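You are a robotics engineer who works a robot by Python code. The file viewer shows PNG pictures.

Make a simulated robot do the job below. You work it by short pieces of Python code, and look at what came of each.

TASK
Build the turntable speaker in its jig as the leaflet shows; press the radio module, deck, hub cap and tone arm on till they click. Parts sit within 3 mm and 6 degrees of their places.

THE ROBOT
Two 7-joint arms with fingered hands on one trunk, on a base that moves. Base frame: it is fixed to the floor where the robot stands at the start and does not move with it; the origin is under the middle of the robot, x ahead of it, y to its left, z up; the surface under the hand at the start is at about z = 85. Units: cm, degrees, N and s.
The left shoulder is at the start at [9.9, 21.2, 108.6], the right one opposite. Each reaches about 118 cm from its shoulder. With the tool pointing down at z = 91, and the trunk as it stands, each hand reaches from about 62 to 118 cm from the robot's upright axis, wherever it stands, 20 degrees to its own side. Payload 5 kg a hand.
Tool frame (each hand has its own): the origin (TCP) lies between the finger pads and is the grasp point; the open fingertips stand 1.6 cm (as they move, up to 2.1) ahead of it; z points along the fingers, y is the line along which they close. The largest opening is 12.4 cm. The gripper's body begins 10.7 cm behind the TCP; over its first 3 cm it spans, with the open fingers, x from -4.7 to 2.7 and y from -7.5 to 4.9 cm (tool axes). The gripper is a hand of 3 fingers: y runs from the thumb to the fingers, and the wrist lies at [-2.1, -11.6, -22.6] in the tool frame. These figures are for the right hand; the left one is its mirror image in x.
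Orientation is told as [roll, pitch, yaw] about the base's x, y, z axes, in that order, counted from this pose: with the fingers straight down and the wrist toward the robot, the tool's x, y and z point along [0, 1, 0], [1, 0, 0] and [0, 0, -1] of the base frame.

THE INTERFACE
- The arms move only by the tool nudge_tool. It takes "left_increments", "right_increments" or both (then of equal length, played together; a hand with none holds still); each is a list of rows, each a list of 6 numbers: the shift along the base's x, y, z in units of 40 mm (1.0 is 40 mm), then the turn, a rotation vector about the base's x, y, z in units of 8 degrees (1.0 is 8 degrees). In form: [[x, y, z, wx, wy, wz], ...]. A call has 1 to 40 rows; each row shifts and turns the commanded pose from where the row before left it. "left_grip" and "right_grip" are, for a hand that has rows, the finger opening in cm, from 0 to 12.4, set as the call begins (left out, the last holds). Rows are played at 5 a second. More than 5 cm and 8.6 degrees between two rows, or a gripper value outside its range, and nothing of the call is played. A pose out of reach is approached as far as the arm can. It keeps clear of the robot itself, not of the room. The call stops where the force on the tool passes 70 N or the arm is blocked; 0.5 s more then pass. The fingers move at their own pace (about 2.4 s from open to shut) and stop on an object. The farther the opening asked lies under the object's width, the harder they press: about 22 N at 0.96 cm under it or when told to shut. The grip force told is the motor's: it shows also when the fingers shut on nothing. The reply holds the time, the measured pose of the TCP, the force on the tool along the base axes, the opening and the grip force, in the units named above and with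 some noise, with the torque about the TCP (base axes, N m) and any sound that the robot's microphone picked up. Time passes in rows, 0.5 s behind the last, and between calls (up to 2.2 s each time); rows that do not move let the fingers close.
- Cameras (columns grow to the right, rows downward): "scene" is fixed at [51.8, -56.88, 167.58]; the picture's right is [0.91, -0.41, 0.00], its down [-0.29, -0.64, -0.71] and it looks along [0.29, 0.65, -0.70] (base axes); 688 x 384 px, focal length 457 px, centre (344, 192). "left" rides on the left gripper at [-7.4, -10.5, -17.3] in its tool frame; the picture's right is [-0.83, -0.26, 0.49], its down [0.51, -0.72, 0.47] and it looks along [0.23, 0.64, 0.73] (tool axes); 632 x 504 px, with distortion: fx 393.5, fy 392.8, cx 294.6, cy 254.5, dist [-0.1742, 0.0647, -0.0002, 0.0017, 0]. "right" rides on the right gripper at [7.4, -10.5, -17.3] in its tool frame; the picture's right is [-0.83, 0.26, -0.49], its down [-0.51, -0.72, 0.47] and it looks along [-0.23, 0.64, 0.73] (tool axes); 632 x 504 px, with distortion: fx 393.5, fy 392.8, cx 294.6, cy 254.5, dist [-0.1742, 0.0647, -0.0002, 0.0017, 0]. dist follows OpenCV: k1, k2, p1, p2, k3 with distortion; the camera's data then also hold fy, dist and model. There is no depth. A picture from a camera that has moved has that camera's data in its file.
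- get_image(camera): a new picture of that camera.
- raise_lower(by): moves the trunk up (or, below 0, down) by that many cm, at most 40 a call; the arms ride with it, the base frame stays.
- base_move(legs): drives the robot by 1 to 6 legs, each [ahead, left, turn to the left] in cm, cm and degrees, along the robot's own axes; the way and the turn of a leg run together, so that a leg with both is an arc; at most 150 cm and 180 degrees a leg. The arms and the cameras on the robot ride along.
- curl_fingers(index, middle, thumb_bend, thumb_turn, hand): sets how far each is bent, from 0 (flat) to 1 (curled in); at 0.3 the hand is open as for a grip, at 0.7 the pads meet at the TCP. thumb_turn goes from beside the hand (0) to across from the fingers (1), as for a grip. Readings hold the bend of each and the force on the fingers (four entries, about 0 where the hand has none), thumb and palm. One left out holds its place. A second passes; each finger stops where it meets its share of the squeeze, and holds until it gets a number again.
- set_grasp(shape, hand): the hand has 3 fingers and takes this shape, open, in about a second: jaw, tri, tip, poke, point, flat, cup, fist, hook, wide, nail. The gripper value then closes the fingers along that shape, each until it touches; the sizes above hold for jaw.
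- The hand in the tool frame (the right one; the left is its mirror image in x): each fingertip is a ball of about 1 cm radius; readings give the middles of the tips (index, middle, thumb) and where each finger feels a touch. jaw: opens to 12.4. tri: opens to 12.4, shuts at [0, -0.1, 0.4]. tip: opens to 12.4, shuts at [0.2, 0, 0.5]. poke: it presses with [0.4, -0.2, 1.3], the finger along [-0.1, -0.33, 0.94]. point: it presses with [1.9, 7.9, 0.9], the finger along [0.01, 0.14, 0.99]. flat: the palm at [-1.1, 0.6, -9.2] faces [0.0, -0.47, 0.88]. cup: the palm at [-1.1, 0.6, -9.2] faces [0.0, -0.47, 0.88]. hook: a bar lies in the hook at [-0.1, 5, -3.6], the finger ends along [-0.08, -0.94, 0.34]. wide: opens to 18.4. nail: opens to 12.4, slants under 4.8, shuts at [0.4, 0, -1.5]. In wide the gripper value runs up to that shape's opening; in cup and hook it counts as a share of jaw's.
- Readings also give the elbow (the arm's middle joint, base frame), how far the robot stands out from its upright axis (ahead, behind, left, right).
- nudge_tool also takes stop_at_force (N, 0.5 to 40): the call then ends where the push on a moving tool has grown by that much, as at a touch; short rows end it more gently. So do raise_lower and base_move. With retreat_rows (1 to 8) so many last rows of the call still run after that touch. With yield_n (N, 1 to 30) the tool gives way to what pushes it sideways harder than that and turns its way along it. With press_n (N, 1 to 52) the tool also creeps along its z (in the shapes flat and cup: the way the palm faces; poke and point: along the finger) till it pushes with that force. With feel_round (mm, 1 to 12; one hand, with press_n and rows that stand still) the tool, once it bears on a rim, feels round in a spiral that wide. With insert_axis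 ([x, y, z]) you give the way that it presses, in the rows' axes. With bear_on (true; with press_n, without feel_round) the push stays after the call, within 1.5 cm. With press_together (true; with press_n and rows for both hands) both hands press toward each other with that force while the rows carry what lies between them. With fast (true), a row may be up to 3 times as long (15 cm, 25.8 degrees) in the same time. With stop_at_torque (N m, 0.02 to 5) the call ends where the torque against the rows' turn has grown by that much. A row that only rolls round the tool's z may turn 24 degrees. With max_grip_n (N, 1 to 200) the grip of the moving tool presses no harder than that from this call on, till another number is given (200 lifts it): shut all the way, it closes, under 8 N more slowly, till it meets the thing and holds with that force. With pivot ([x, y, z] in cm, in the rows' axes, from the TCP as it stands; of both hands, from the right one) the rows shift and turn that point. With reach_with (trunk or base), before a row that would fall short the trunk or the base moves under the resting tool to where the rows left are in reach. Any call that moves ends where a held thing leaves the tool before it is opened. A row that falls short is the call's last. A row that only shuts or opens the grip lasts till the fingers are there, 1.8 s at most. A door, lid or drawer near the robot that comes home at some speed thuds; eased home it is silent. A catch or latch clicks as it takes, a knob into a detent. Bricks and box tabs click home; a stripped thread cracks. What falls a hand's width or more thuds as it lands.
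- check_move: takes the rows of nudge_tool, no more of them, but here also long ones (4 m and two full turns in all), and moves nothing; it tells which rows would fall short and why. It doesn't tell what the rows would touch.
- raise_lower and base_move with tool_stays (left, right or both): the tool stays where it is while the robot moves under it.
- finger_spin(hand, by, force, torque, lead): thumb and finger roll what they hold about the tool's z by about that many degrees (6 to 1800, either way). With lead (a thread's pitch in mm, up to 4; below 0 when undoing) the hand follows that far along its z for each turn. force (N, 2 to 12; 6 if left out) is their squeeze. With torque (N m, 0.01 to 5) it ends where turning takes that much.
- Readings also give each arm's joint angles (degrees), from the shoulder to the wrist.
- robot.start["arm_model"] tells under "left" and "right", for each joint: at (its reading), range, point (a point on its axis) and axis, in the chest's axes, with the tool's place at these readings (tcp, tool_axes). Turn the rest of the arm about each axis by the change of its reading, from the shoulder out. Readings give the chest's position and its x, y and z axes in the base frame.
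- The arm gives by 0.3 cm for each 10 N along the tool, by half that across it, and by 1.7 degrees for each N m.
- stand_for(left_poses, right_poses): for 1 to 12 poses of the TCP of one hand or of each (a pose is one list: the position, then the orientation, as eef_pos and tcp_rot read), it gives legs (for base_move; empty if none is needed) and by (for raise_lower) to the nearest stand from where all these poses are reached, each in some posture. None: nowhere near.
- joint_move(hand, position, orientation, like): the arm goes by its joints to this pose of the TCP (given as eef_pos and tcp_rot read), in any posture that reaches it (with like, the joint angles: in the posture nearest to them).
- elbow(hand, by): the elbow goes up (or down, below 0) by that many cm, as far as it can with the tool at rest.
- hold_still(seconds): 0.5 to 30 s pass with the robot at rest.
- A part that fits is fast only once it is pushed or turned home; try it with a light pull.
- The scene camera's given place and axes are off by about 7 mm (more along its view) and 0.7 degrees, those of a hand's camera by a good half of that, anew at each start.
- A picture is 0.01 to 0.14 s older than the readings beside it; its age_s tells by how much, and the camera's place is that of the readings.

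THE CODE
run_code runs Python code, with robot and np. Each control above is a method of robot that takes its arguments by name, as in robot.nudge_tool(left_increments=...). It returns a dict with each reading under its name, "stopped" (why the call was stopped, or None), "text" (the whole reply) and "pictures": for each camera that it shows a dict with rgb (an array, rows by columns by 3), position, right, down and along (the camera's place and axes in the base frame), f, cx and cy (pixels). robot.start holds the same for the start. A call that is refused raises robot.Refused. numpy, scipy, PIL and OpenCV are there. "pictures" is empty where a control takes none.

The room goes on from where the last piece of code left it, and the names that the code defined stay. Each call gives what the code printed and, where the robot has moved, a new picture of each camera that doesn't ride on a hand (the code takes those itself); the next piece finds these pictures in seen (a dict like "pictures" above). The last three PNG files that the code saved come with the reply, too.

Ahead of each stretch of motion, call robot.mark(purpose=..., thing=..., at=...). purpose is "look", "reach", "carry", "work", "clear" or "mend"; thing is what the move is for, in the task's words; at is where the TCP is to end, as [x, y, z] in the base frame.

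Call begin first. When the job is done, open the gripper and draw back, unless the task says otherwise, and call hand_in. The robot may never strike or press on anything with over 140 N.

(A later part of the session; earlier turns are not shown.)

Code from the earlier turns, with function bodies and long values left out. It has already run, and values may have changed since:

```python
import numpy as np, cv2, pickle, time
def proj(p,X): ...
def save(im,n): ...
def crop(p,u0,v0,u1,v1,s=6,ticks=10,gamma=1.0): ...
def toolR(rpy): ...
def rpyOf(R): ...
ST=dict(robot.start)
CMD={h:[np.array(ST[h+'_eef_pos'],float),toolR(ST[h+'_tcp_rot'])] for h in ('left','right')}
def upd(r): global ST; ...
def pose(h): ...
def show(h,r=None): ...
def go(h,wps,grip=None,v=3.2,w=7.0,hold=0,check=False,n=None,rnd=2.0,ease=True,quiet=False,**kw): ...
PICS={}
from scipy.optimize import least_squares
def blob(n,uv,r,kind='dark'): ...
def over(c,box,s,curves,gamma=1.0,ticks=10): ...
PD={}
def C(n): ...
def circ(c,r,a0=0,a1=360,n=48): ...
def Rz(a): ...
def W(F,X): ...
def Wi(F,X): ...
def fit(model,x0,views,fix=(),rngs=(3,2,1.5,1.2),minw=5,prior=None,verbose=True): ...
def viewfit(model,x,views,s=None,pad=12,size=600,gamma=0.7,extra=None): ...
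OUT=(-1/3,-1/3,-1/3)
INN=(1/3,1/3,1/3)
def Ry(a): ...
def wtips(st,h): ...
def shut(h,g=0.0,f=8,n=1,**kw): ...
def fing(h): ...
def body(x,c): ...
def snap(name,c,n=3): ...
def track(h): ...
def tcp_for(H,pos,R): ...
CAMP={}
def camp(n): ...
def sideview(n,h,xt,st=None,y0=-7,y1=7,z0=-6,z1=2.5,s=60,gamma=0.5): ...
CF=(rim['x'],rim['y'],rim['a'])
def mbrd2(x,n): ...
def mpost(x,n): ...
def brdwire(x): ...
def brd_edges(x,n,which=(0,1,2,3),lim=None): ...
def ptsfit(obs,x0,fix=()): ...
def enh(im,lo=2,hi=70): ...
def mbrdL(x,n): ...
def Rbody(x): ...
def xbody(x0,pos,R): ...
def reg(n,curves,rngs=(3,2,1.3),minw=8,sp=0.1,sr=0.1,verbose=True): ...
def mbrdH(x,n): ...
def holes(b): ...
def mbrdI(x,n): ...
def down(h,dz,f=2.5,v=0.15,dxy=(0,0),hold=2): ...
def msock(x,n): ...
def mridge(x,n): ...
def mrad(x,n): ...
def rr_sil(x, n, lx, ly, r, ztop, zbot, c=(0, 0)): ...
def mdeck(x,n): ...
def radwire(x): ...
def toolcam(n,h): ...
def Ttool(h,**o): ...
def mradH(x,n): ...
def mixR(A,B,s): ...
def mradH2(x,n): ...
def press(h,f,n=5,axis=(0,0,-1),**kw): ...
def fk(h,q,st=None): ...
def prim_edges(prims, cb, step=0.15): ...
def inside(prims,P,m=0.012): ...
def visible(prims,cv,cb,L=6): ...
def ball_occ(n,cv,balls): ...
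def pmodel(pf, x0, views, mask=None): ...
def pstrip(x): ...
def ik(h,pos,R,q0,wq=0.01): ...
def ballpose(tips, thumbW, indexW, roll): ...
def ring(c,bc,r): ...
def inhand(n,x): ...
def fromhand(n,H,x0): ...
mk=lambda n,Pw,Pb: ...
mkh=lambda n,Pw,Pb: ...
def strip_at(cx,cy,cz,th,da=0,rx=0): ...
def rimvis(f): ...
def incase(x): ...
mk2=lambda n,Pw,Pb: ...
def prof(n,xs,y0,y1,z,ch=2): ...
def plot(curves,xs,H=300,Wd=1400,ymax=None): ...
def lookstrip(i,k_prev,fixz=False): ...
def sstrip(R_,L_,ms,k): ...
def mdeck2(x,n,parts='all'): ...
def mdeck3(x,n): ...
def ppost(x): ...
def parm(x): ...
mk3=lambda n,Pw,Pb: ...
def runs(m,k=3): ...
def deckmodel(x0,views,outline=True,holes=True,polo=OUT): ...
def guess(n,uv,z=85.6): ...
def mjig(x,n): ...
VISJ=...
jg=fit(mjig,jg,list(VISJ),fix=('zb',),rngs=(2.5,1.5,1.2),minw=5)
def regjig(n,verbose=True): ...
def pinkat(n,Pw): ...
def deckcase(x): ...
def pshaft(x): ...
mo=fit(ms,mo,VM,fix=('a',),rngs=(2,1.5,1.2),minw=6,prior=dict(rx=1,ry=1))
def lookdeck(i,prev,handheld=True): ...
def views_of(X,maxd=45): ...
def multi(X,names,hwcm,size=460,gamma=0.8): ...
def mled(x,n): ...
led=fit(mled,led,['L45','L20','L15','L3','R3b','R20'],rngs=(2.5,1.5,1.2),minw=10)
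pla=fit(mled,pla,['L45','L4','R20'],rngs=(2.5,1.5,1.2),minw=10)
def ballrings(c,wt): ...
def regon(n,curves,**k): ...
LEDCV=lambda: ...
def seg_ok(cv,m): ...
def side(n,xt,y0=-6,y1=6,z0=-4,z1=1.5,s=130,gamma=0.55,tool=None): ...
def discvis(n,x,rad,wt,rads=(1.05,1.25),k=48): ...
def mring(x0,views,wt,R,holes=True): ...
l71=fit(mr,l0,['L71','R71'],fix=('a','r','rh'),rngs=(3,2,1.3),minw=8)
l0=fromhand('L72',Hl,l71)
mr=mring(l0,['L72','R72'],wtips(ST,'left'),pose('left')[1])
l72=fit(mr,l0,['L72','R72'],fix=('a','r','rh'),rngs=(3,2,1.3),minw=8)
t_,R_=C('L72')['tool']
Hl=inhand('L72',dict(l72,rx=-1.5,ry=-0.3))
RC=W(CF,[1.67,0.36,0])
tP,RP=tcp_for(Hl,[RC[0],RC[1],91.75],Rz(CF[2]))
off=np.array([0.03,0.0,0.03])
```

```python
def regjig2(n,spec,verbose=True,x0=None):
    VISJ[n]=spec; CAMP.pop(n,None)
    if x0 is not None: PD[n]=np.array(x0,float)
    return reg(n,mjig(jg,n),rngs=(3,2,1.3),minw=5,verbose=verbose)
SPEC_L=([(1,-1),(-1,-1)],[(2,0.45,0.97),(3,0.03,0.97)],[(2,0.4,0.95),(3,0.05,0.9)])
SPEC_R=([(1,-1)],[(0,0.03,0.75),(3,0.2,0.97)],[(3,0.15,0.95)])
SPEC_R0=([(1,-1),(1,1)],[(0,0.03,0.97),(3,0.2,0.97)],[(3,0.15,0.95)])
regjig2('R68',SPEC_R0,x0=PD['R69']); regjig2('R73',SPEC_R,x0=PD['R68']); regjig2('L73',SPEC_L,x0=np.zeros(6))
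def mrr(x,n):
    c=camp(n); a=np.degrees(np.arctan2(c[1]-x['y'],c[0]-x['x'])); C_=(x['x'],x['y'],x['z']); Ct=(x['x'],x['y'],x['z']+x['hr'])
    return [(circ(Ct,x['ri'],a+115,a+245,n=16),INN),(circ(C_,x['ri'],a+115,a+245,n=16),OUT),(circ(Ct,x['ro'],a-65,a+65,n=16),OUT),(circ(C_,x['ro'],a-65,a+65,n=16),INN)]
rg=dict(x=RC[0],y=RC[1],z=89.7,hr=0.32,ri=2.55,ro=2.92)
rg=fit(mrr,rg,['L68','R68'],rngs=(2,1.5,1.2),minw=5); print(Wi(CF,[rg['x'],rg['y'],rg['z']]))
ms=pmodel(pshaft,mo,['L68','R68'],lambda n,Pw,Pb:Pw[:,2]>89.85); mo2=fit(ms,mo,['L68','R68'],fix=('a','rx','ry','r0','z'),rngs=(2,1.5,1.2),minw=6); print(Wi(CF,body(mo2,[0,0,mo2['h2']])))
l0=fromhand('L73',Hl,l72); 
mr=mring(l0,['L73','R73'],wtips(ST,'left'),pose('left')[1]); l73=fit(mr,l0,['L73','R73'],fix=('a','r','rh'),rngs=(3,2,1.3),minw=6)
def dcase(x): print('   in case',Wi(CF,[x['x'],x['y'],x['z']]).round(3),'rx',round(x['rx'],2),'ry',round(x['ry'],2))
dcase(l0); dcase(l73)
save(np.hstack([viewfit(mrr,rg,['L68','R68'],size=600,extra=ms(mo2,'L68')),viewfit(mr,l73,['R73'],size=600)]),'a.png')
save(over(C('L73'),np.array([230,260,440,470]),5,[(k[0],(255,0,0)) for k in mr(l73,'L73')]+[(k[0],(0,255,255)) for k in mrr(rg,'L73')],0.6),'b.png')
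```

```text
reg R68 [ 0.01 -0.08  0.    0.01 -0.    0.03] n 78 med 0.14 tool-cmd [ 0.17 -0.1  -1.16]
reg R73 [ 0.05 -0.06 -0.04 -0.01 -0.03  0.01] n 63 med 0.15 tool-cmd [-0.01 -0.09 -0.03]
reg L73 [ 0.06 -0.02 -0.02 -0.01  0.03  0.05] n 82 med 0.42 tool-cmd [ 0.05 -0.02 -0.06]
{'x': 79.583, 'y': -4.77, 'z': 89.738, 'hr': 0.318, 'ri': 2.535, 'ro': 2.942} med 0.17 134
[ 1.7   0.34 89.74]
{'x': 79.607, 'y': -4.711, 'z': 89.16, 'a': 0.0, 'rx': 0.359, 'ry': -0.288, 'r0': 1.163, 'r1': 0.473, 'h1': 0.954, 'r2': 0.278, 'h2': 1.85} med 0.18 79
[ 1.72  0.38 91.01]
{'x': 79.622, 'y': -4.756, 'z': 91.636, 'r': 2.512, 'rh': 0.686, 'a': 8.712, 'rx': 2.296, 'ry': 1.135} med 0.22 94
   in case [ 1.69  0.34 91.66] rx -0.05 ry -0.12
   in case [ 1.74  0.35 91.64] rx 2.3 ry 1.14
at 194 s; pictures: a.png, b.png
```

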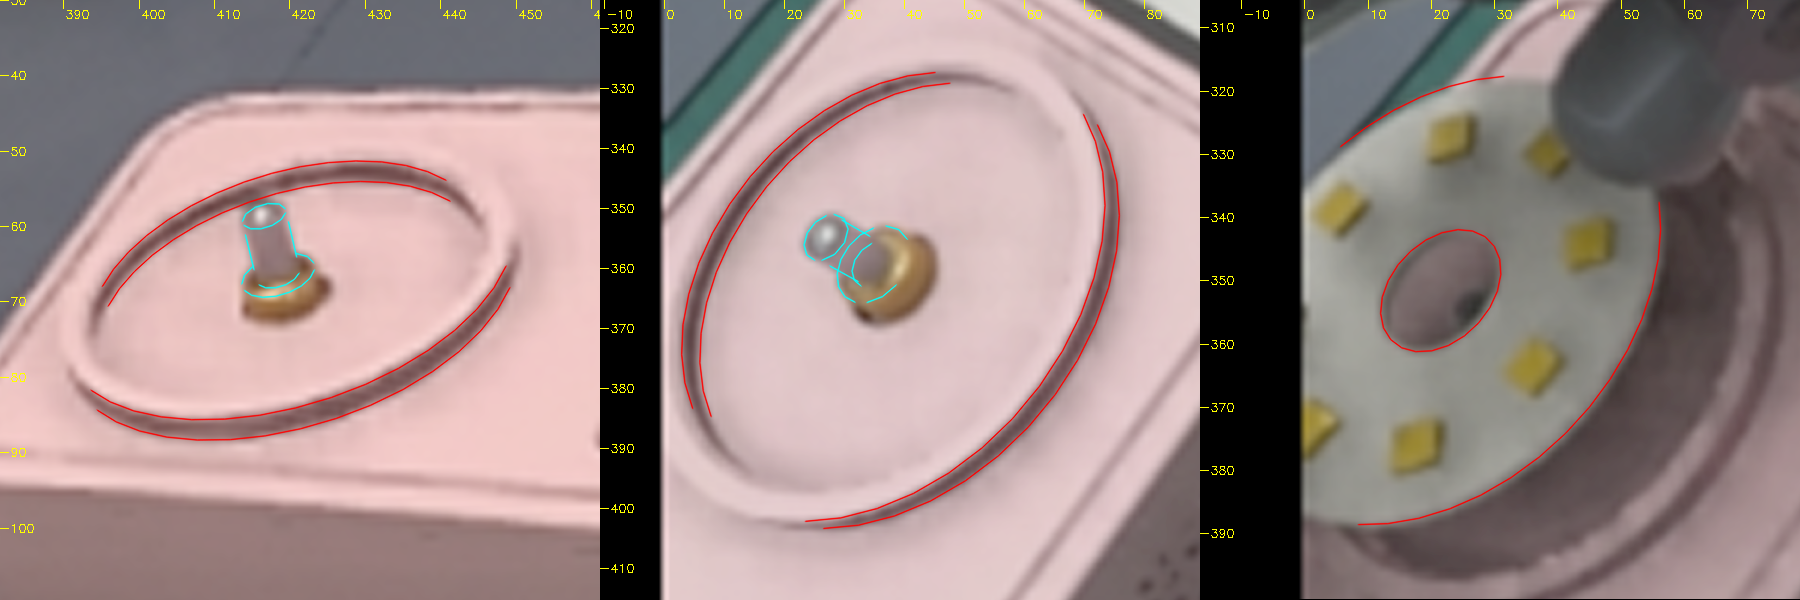

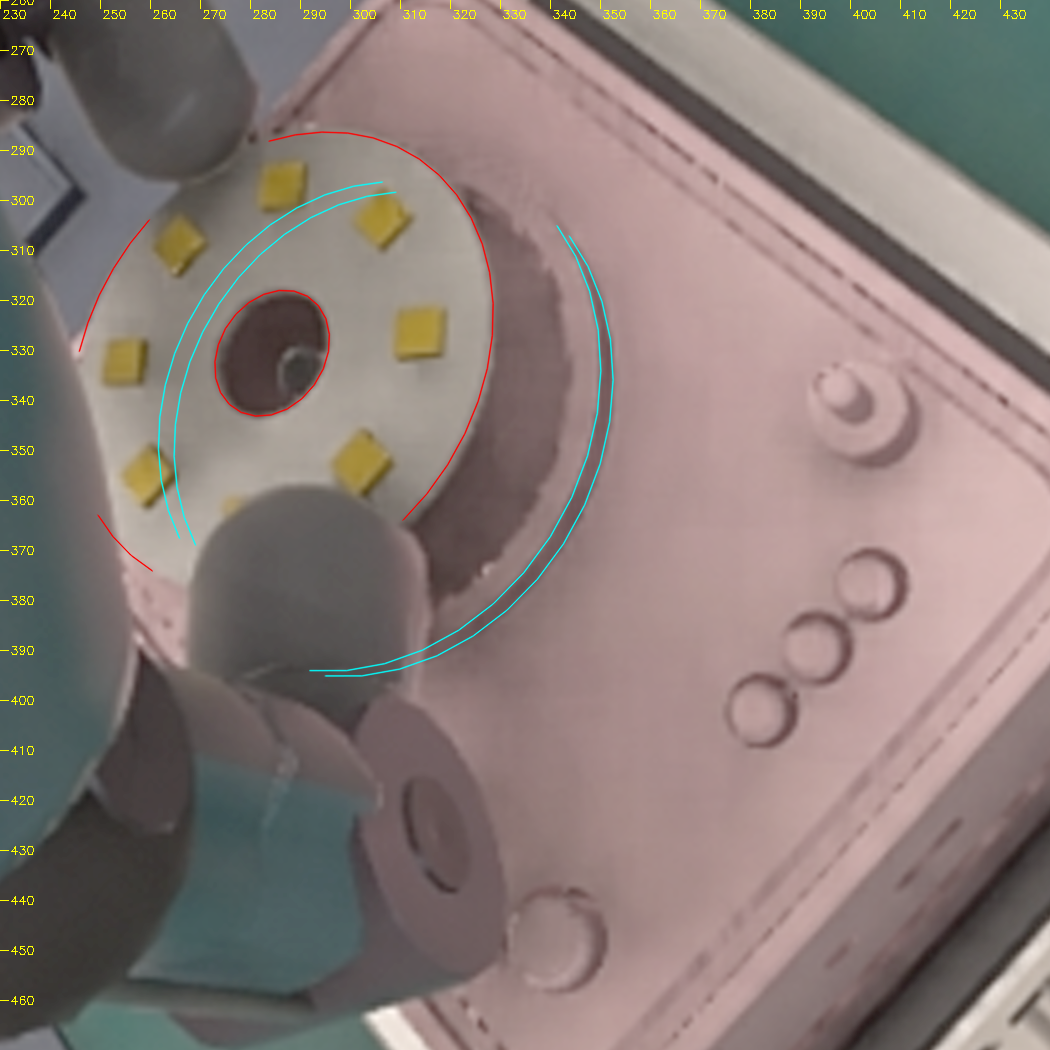

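```python
def ledobs(x,views,rl=1.8,hl=0.08,skip={}):
    obs=[]
    for n in views:
        for i in range(8):
            if i in skip.get(n[0],()): continue
            Pb=np.array([rl*np.cos(np.radians(45*i)),rl*np.sin(np.radians(45*i)),hl]); uv=proj(C(n),body(x,Pb[None]))[0]
            rpx=0.5*393/np.dot(body(x,Pb)-C(n)['position'],C(n)['along'])
            if uv[0]<rpx+1: continue
            im=PICS[n]['rgbf']; yy=(im[int(uv[1]),int(uv[0]),:2].mean()-im[int(uv[1]),int(uv[0]),2])
            if yy<25: continue
            obs.append((n,Pb,blob(n,uv,rpx,'yellow')))
    return obs
def ledfit(x,views,skip={},free=(),verbose=False):
    obs=ledobs(x,views,LR[0],LR[1],skip); keys=['x','y','z','a','rx','ry']; cs={n:C(n) for n in views}
    def res(v):
        y=dict(x); y.update(zip(keys,v)); return np.concatenate([proj(cs[n],body(y,P_[None]))[0]-uv for n,P_,uv in obs])
    r=least_squares(res,[x[k] for k in keys],loss='cauchy',f_scale=0.3); y=dict(x); y.update(zip(keys,r.x)); print('  n',len(obs),'rms',np.sqrt(np.mean(r.fun**2)).round(2)); return y
l70=dict(led,a=CF[2],rx=0,ry=0)
obs=ledobs(l70,['L70','R69','L20'])
r=least_squares(lambda v:np.concatenate([proj(C(n),body(dict(l70,a=CF[2]+v[2]),(np.r_[P_[:2]/1.8*v[0],v[1]])[None]))[0]-uv for n,P_,uv in obs]),[1.8,0.08,0],loss='cauchy',f_scale=0.3); LR=r.x; print(LR,np.abs(r.fun).round(1))
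l73=ledfit(l0,['L73','R73'],skip={'L':(3,),'R':(0,)}); dcase(l73); print(l73['a']-CF[2])
l72b=ledfit(l72,['L72','R72'],skip={'L':(3,)}); dcase(l72b)
print(inhand('L73',l73)[0],inhand('L72',l72b)[0])
```

```text
[ 1.8   0.14 -0.14] [0.3 0.4 0.1 0.1 0.1 0.  0.1 0.1 0.2 0.2 0.1 0.2 0.2 0.3 0.2 0.  0.1 0.  0.2 0.  0.1 0.  0.1 0.1 0.1 0.1 0.  0.1 0.2 0.1 0.2 0.  0.  0.  0.  0.  0.1
 0.  0.1 0.1 0.  0.2 0.  0.1 0.1 0.1 0.  0. ]
  n 11 rms 0.12
   in case [ 1.73  0.34 91.66] rx 0.18 ry 1.25
-1.9069515917367807
  n 14 rms 0.44
   in case [12.93 11.13 87.8 ] rx -1.54 ry 0.79
[-0.33  0.03 -0.63] [-0.35 -0.   -0.66]
at 194 s; pictures: none, as the robot has not moved
```

```python
Hl=inhand('L73',l73)
dxy=(Rz(CF[2])@[-0.03,0.0,0])[:2]
down('left',1.36,f=2.0,v=0.35,dxy=dxy,hold=2); fing('left')
def lookled(i,x0=None):
    L_,R_='L%d'%i,'R%d'%i
    snap(L_,'left'); snap(R_,'right')
    regjig2(R_,SPEC_R,x0=PD['R73']); regjig2(L_,SPEC_L,x0=PD['L73'])
    l0=x0 or fromhand(L_,Hl,l73); dcase(l0)
    l=ledfit(l0,[L_,R_],skip={'L':(3,),'R':(0,)}); dcase(l)
    cv=[(body(l,circ((0,0,0),led['r'])),(255,0,0)),(circ((rg['x'],rg['y'],90.04),2.56),(0,255,255))]
    save(np.hstack([over(C(L_),np.array([235,265,365,395]),7,cv,0.6),over(C(R_),np.array([-5,305,95,405]),9.1,cv,0.6)[:910]]),'a.png')
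    save(np.hstack([over(C(L_),np.array([235,265,365,395]),7,[],0.6),over(C(R_),np.array([-5,305,95,405]),9.1,[],0.6)[:910]]),'b.png')
    return l
l74=lookled(74)
```

```text
t 196.1 left pos [79.53, -4.44, 89.82] rot [1.0, 0.6, -13.7] F [0.3, -0.1, 0.3] T [-0.02, -0.01, 0.04] w 3.95 g 3.5 stop stopped in row 6 (left hand): the force on the tool changed by as much as was asked; the commanded pose now lies on the row's line, as far along as the tool got
    left joints allow a turn about the tool's z of: [210.0, -130.0] | stopped in row 6 (left hand): the force on the tool changed by as much as was asked; the commanded pose now lies on the row's line, as far along as the tool got
   went down 1.28 by cmd; 1.18 by readings
   tips [[-0.43, 3.06, -1.59], [1.27, -0.35, -6.59], [-0.25, -3.15, -1.64]] ff [3.3, 0.0, 0.1, 0.1, 4.9, 0.1] world [[82.41, -5.61, 91.37], [79.53, -3.25, 96.43], [76.42, -3.97, 91.49]]
reg R74 [ 0.06 -0.06 -0.04 -0.01 -0.03  0.01] n 62 med 0.26 tool-cmd [-0.01 -0.09 -0.03]
reg L74 [ 0.03  0.05 -0.02 -0.    0.03  0.02] n 87 med 0.39 tool-cmd [ 0.02  0.04 -0.03]
   in case [ 1.68  0.41 90.41] rx -0.0 ry 1.32
  n 13 rms 0.11
   in case [ 1.67  0.41 90.42] rx -0.19 ry 0.99
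at 196 s; pictures: scene, a.png, b.png
```

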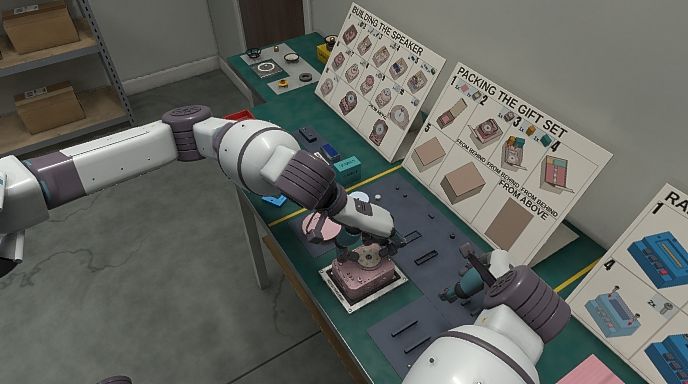

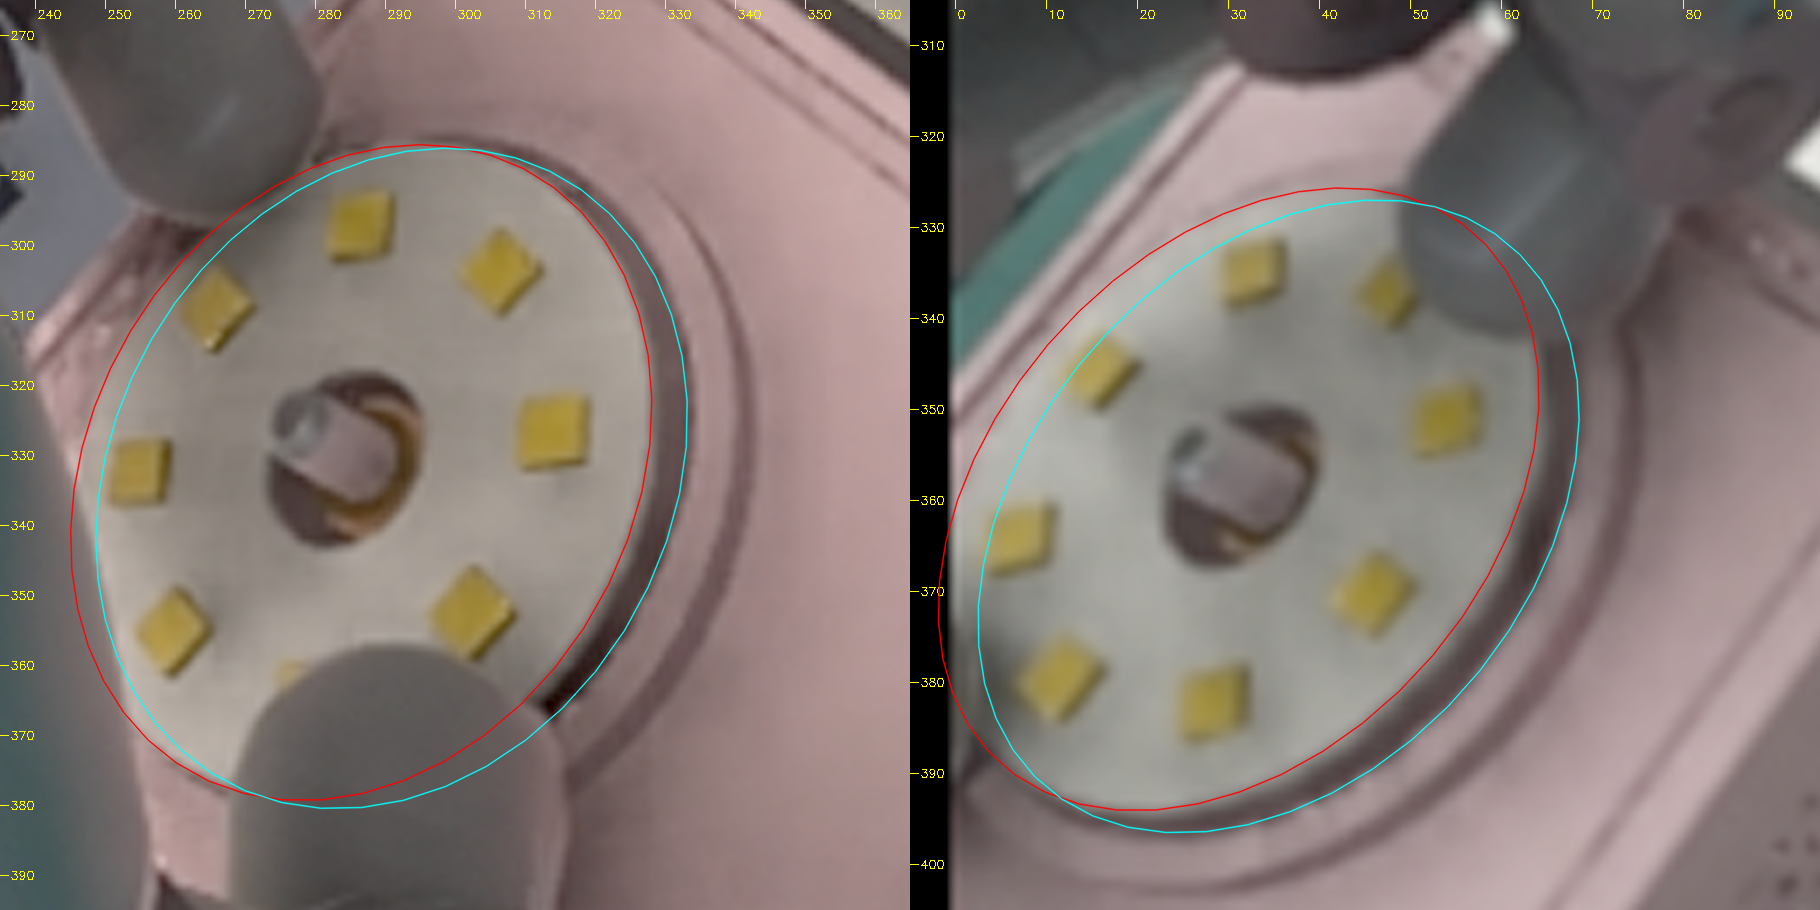

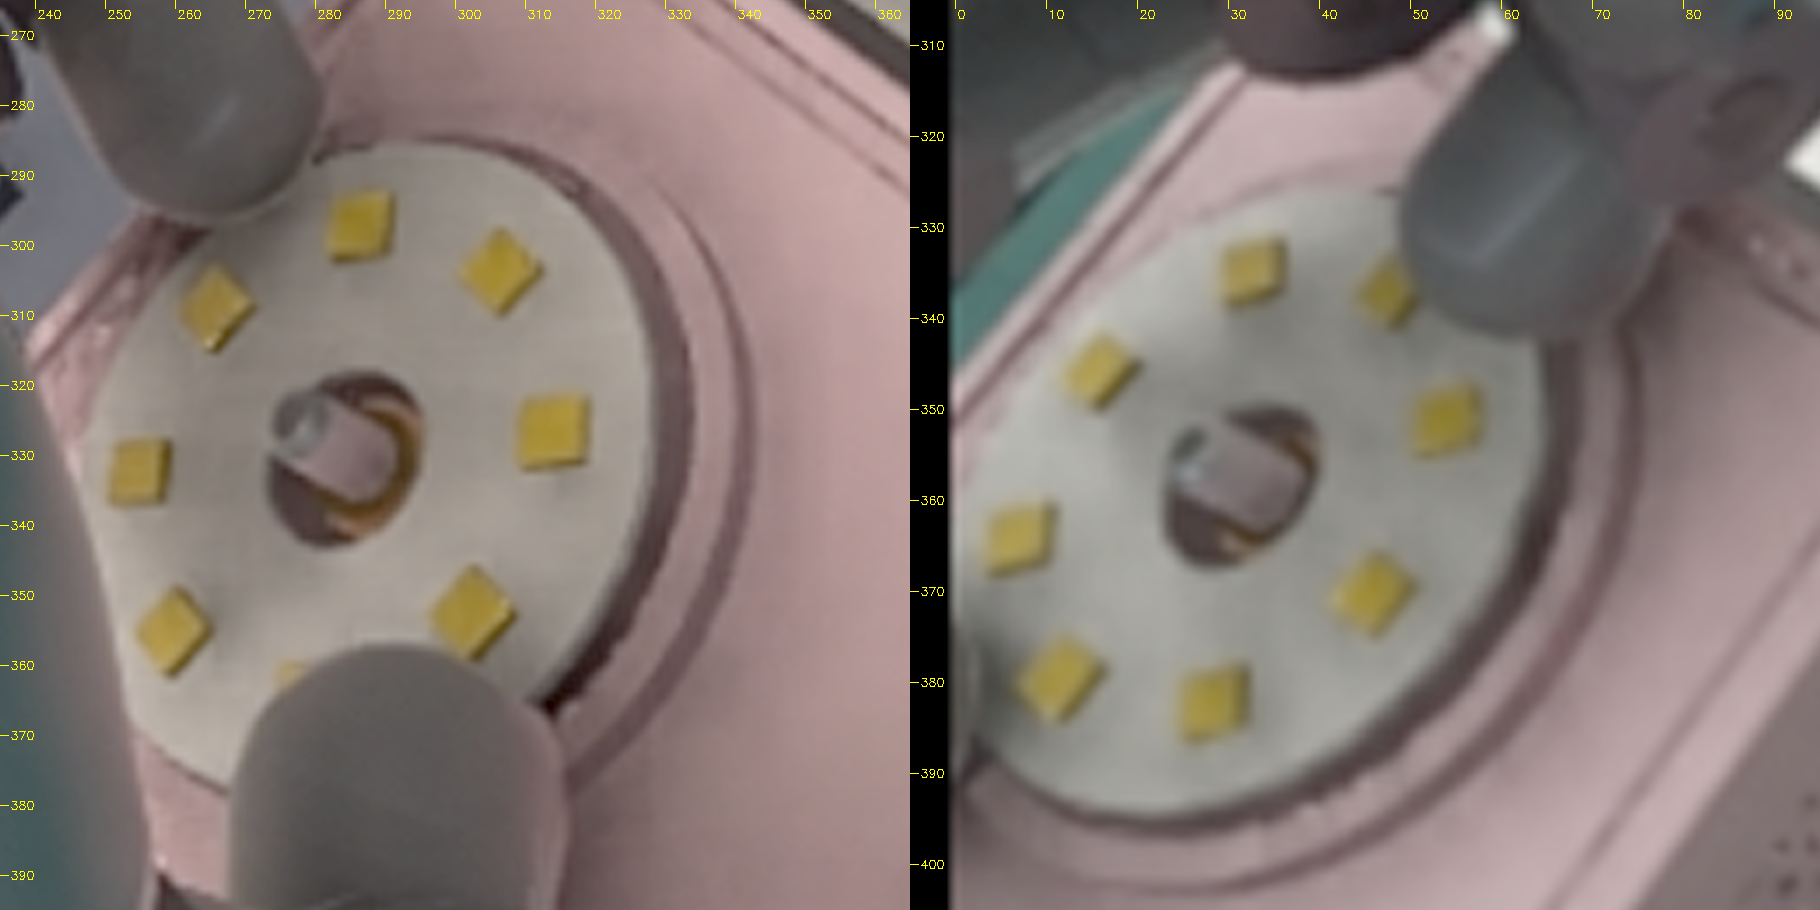

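```python
dv=Rz(CF[2])@[0.03,-0.065,-0.04]
go('left',[(CMD['left'][0]+dv,None)],n=1,ease=False,hold=1); fing('left'); print(ST.get('left_touch'))
l75=lookled(75)
```

```text
t 196.6 left pos [79.59, -4.38, 89.76] rot [1.0, 0.6, -13.7] F [-0.5, 0.4, 1.2] T [0.0, -0.05, 0.04] w 3.95 g 4.1 stop None
    left joints allow a turn about the tool's z of: [210.0, -130.0]
   tips [[-0.43, 3.06, -1.59], [1.27, -0.35, -6.59], [-0.25, -3.15, -1.64]] ff [5.2, 0.0, 0.0, 0.1, 7.3, 0.1] world [[82.47, -5.55, 91.31], [79.59, -3.19, 96.37], [76.48, -3.91, 91.43]]
[[-0.26, 2.42, -0.64], None, [-0.31, -2.46, -0.66]]
reg R75 [ 0.05 -0.06 -0.04 -0.01 -0.03  0.02] n 62 med 0.13 tool-cmd [-0.02 -0.09 -0.02]
reg L75 [ 0.03  0.05  0.   -0.    0.02  0.02] n 87 med 0.35 tool-cmd [0.02 0.09 0.  ]
   in case [ 1.72  0.39 90.4 ] rx -0.0 ry 1.32
  n 13 rms 0.12
   in case [ 1.7   0.39 90.41] rx -0.24 ry 0.87
at 197 s; pictures: scene, a.png, b.png
```

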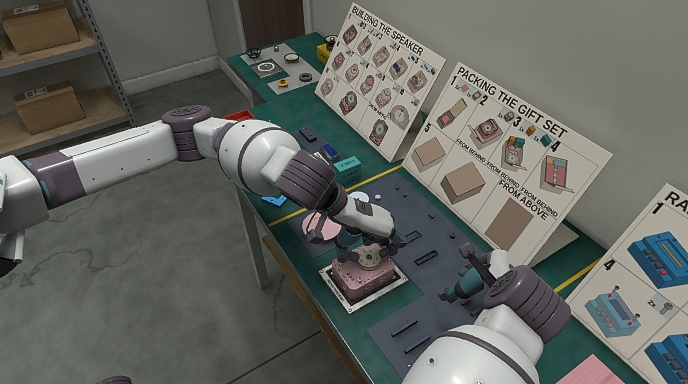

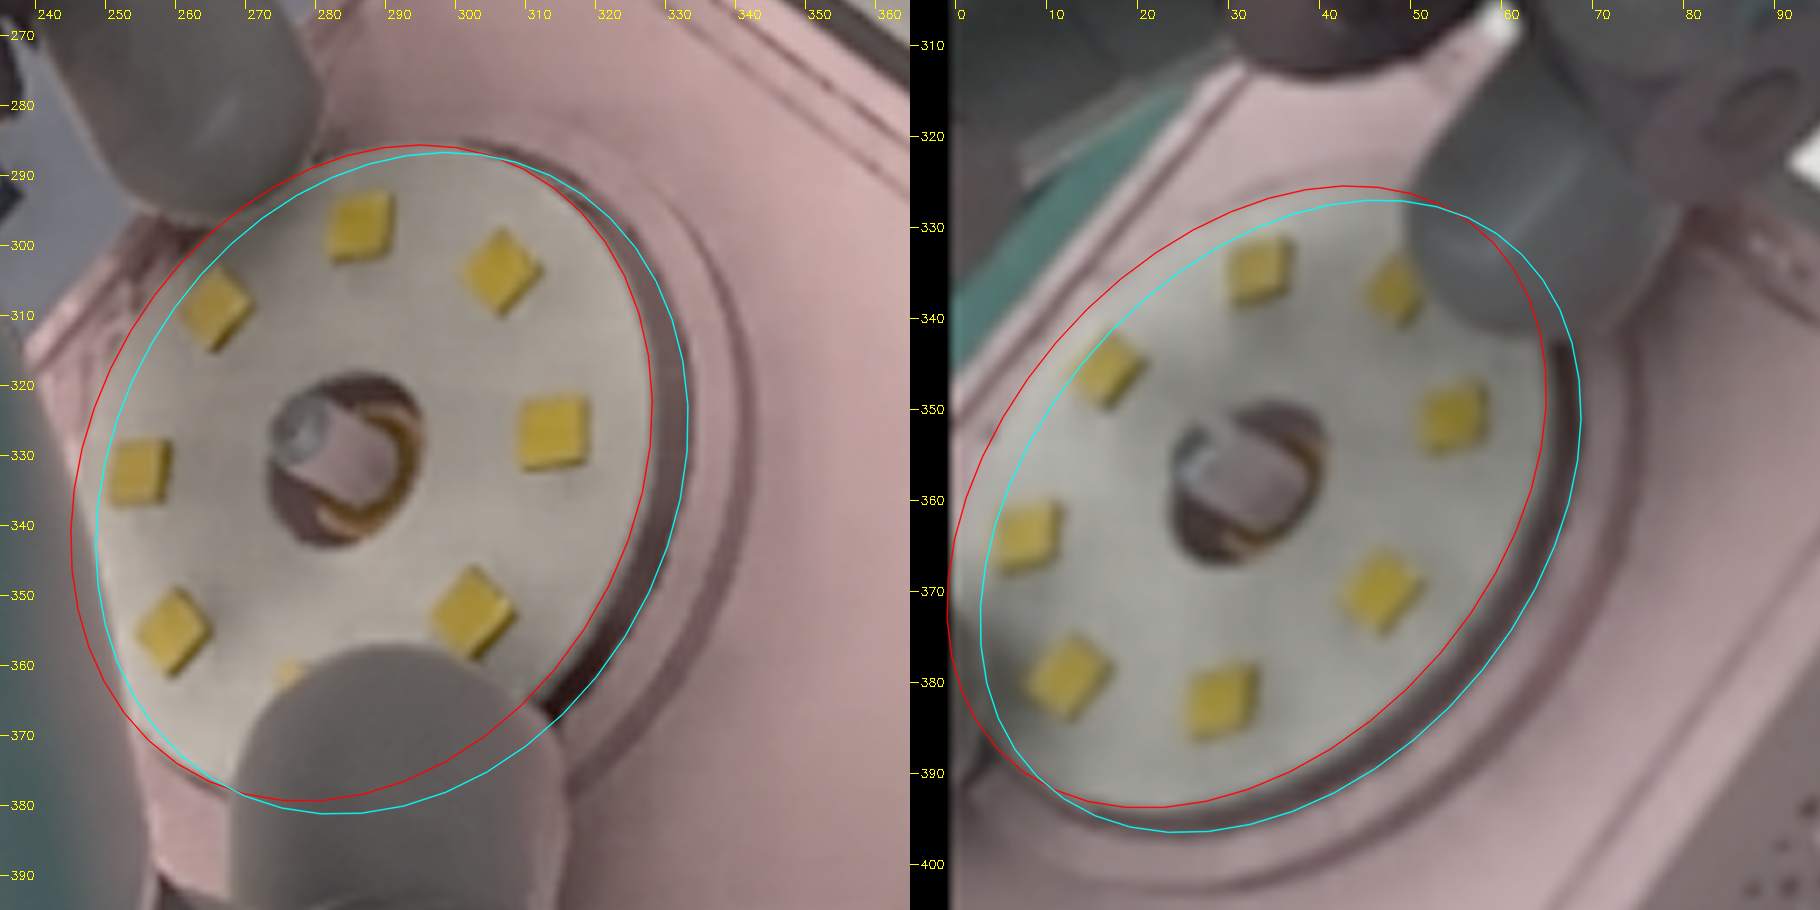

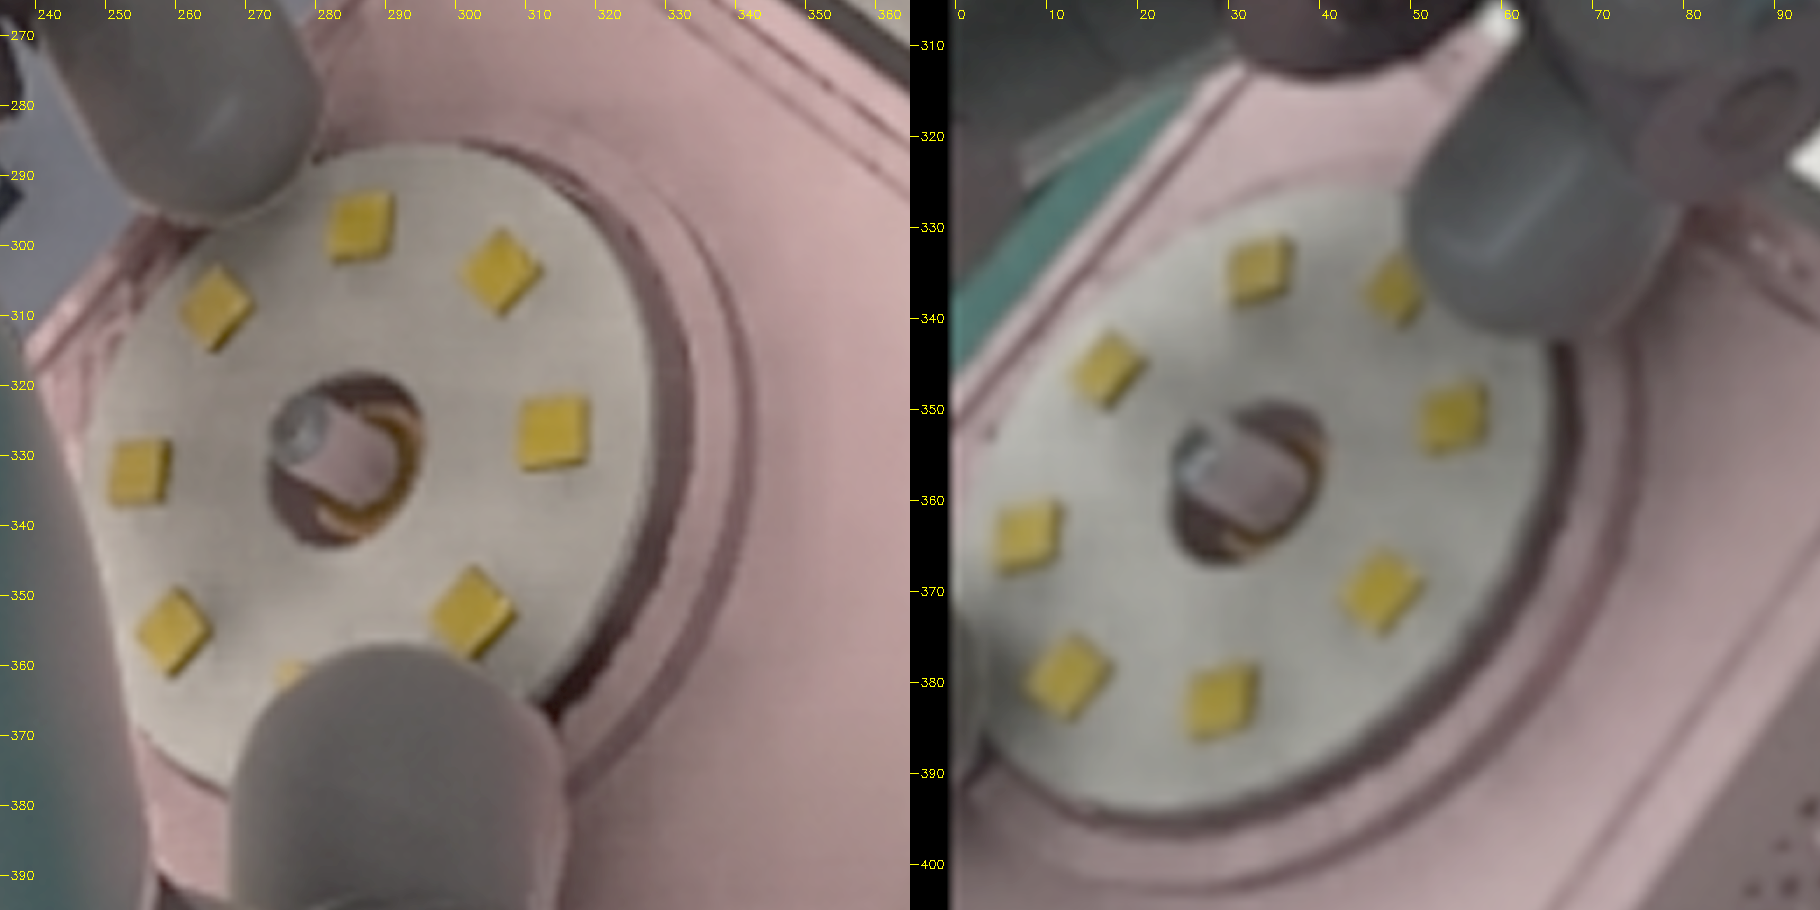

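```python
dv=Rz(CF[2])@[0.0,-0.035,0.07]
go('left',[(CMD['left'][0]+dv,None)],n=1,ease=False,quiet=True)
go('left',[(CMD['left'][0]+[0,0,0.15],None)],n=3,ease=False,grip=4.8,hold=1); fing('left'); print(ST.get('left_touch'))
l76=lookled(76,x0=dict(l75,x=rg['x'],y=rg['y'],z=89.9,rx=0,ry=0))
```

```text
t 198.8 left pos [79.53, -4.33, 89.96] rot [1.1, 0.7, -13.6] F [0.8, 0.7, -0.4] T [0.0, 0.03, 0.03] w 4.85 g 0.1 stop None
    left joints allow a turn about the tool's z of: [210.0, -130.0]
   tips [[-0.31, 3.38, -1.42], [1.34, -0.49, -5.72], [-0.26, -3.44, -1.61]] ff [0.0, 0.1, 0.0, 0.0, 0.0, 0.0] world [[82.75, -5.46, 91.33], [79.41, -3.04, 95.71], [76.14, -3.81, 91.61]]
None
reg R76 [ 0.06 -0.07 -0.04 -0.01 -0.03  0.02] n 62 med 0.26 tool-cmd [-0.01 -0.1  -0.04]
reg L76 [ 0.02 -0.04 -0.05 -0.    0.03 -0.04] n 86 med 0.42 tool-cmd [-0.    0.03 -0.06]
   in case [ 1.7   0.34 89.9 ] rx 0 ry 0
  n 14 rms 0.16
   in case [ 1.68  0.35 89.87] rx 0.15 ry 0.25
at 199 s; pictures: scene, a.png, b.png
```

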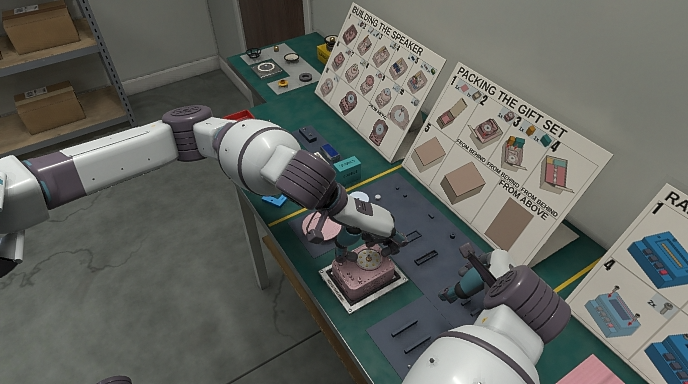

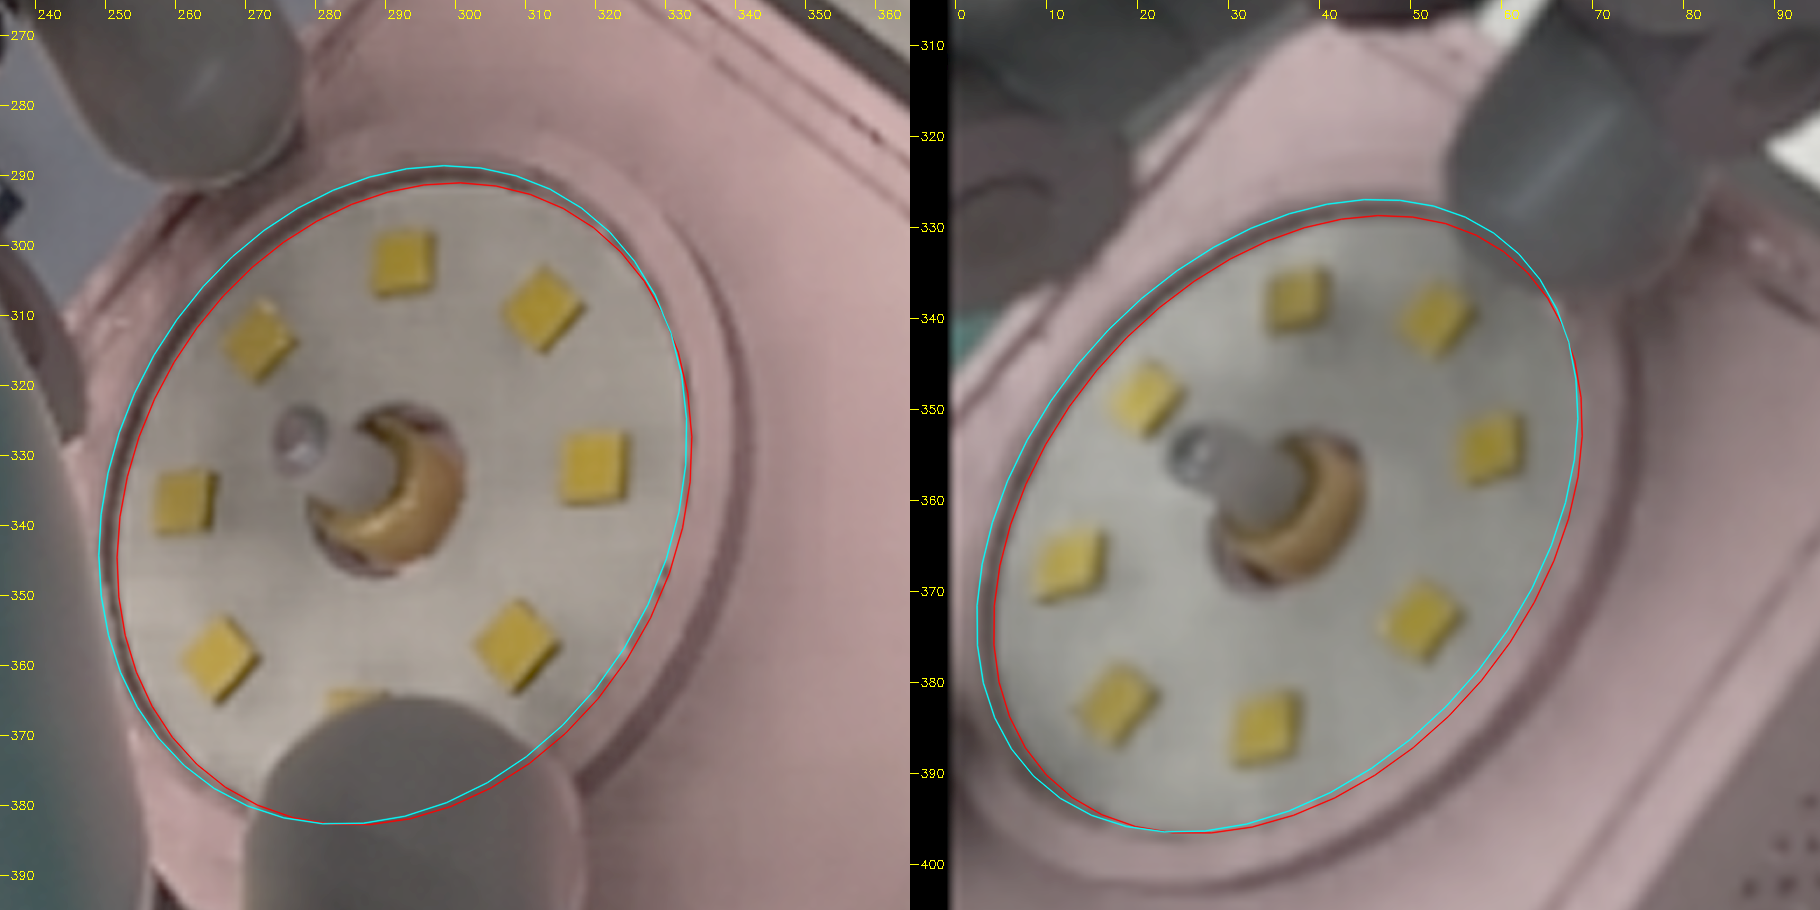

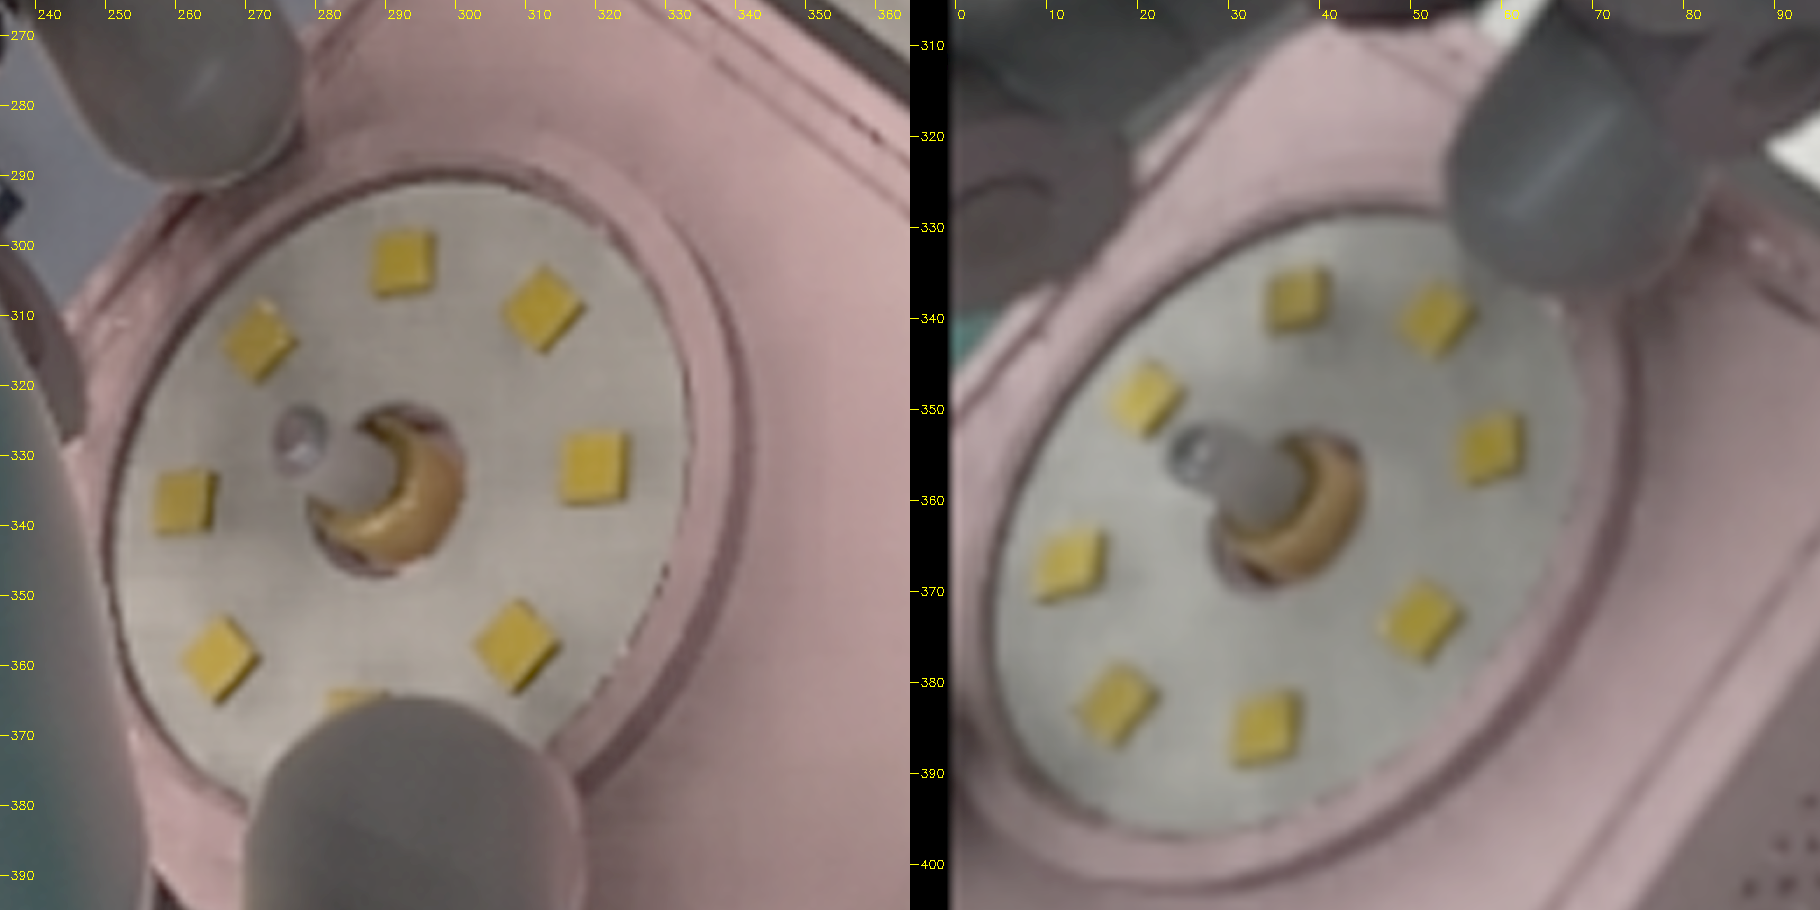

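```python
YP=CF[2]-55; RP_=toolR([0,0,YP])
PLc=np.array([pla['x'],pla['y'],pla['z']])
tpP=PLc-RP_@[0.15,0.0,0]; tpP[2]=86.85
robot.mark(purpose='reach',thing='platter',at=tpP.tolist())
t,Rt=CMD['left']
go('left',[(t+[0,0,3.6],Rt),(tpP+[0.3,-1.5,7.0],mixR(Rt,RP_,0.9)),(tpP+[0,0,3.2],RP_)],v=2.4,w=6,rnd=2)
r=upd(robot.set_grasp(shape='jaw',hand='left')); show('left'); fing('left')
snap('L77','left'); snap('R77','right'); PD['R77']=PD['R76'].copy()
c=C('L77')
save(over(c,np.array([180,220,480,500]),4,[(k[0],(255,0,0)) for k in mled(pla,'L77')],0.7),'a.png')
save(crop(PICS['R77'],0,270,200,500,4.5,10,0.7),'b.png')
```

```text
t 201.6 left pos [74.91, 10.89, 89.93] rot [-0.1, -0.4, -46.3] F [0.4, -1.0, 0.1] T [-0.02, 0.02, -0.02] w 4.85 g 0.1 stop None
    left joints allow a turn about the tool's z of: [180.0, -170.0]
t 202.5 left pos [74.92, 10.89, 89.92] rot [-0.1, -0.4, -46.3] F [0.4, -0.3, 0.1] T [0.05, 0.01, -0.01] w 11.32 g 0.0 stop None
   tips [[-0.85, 6.94, 0.47], [1.62, 6.69, 0.48], [-0.18, -7.11, 0.22]] ff [0.1, 0.0, 0.0, 0.0, 0.0, 0.1] world [[79.1, 5.28, 89.5], [80.71, 7.17, 89.48], [69.88, 15.9, 89.65]]
at 203 s; pictures: scene, a.png, b.png
```

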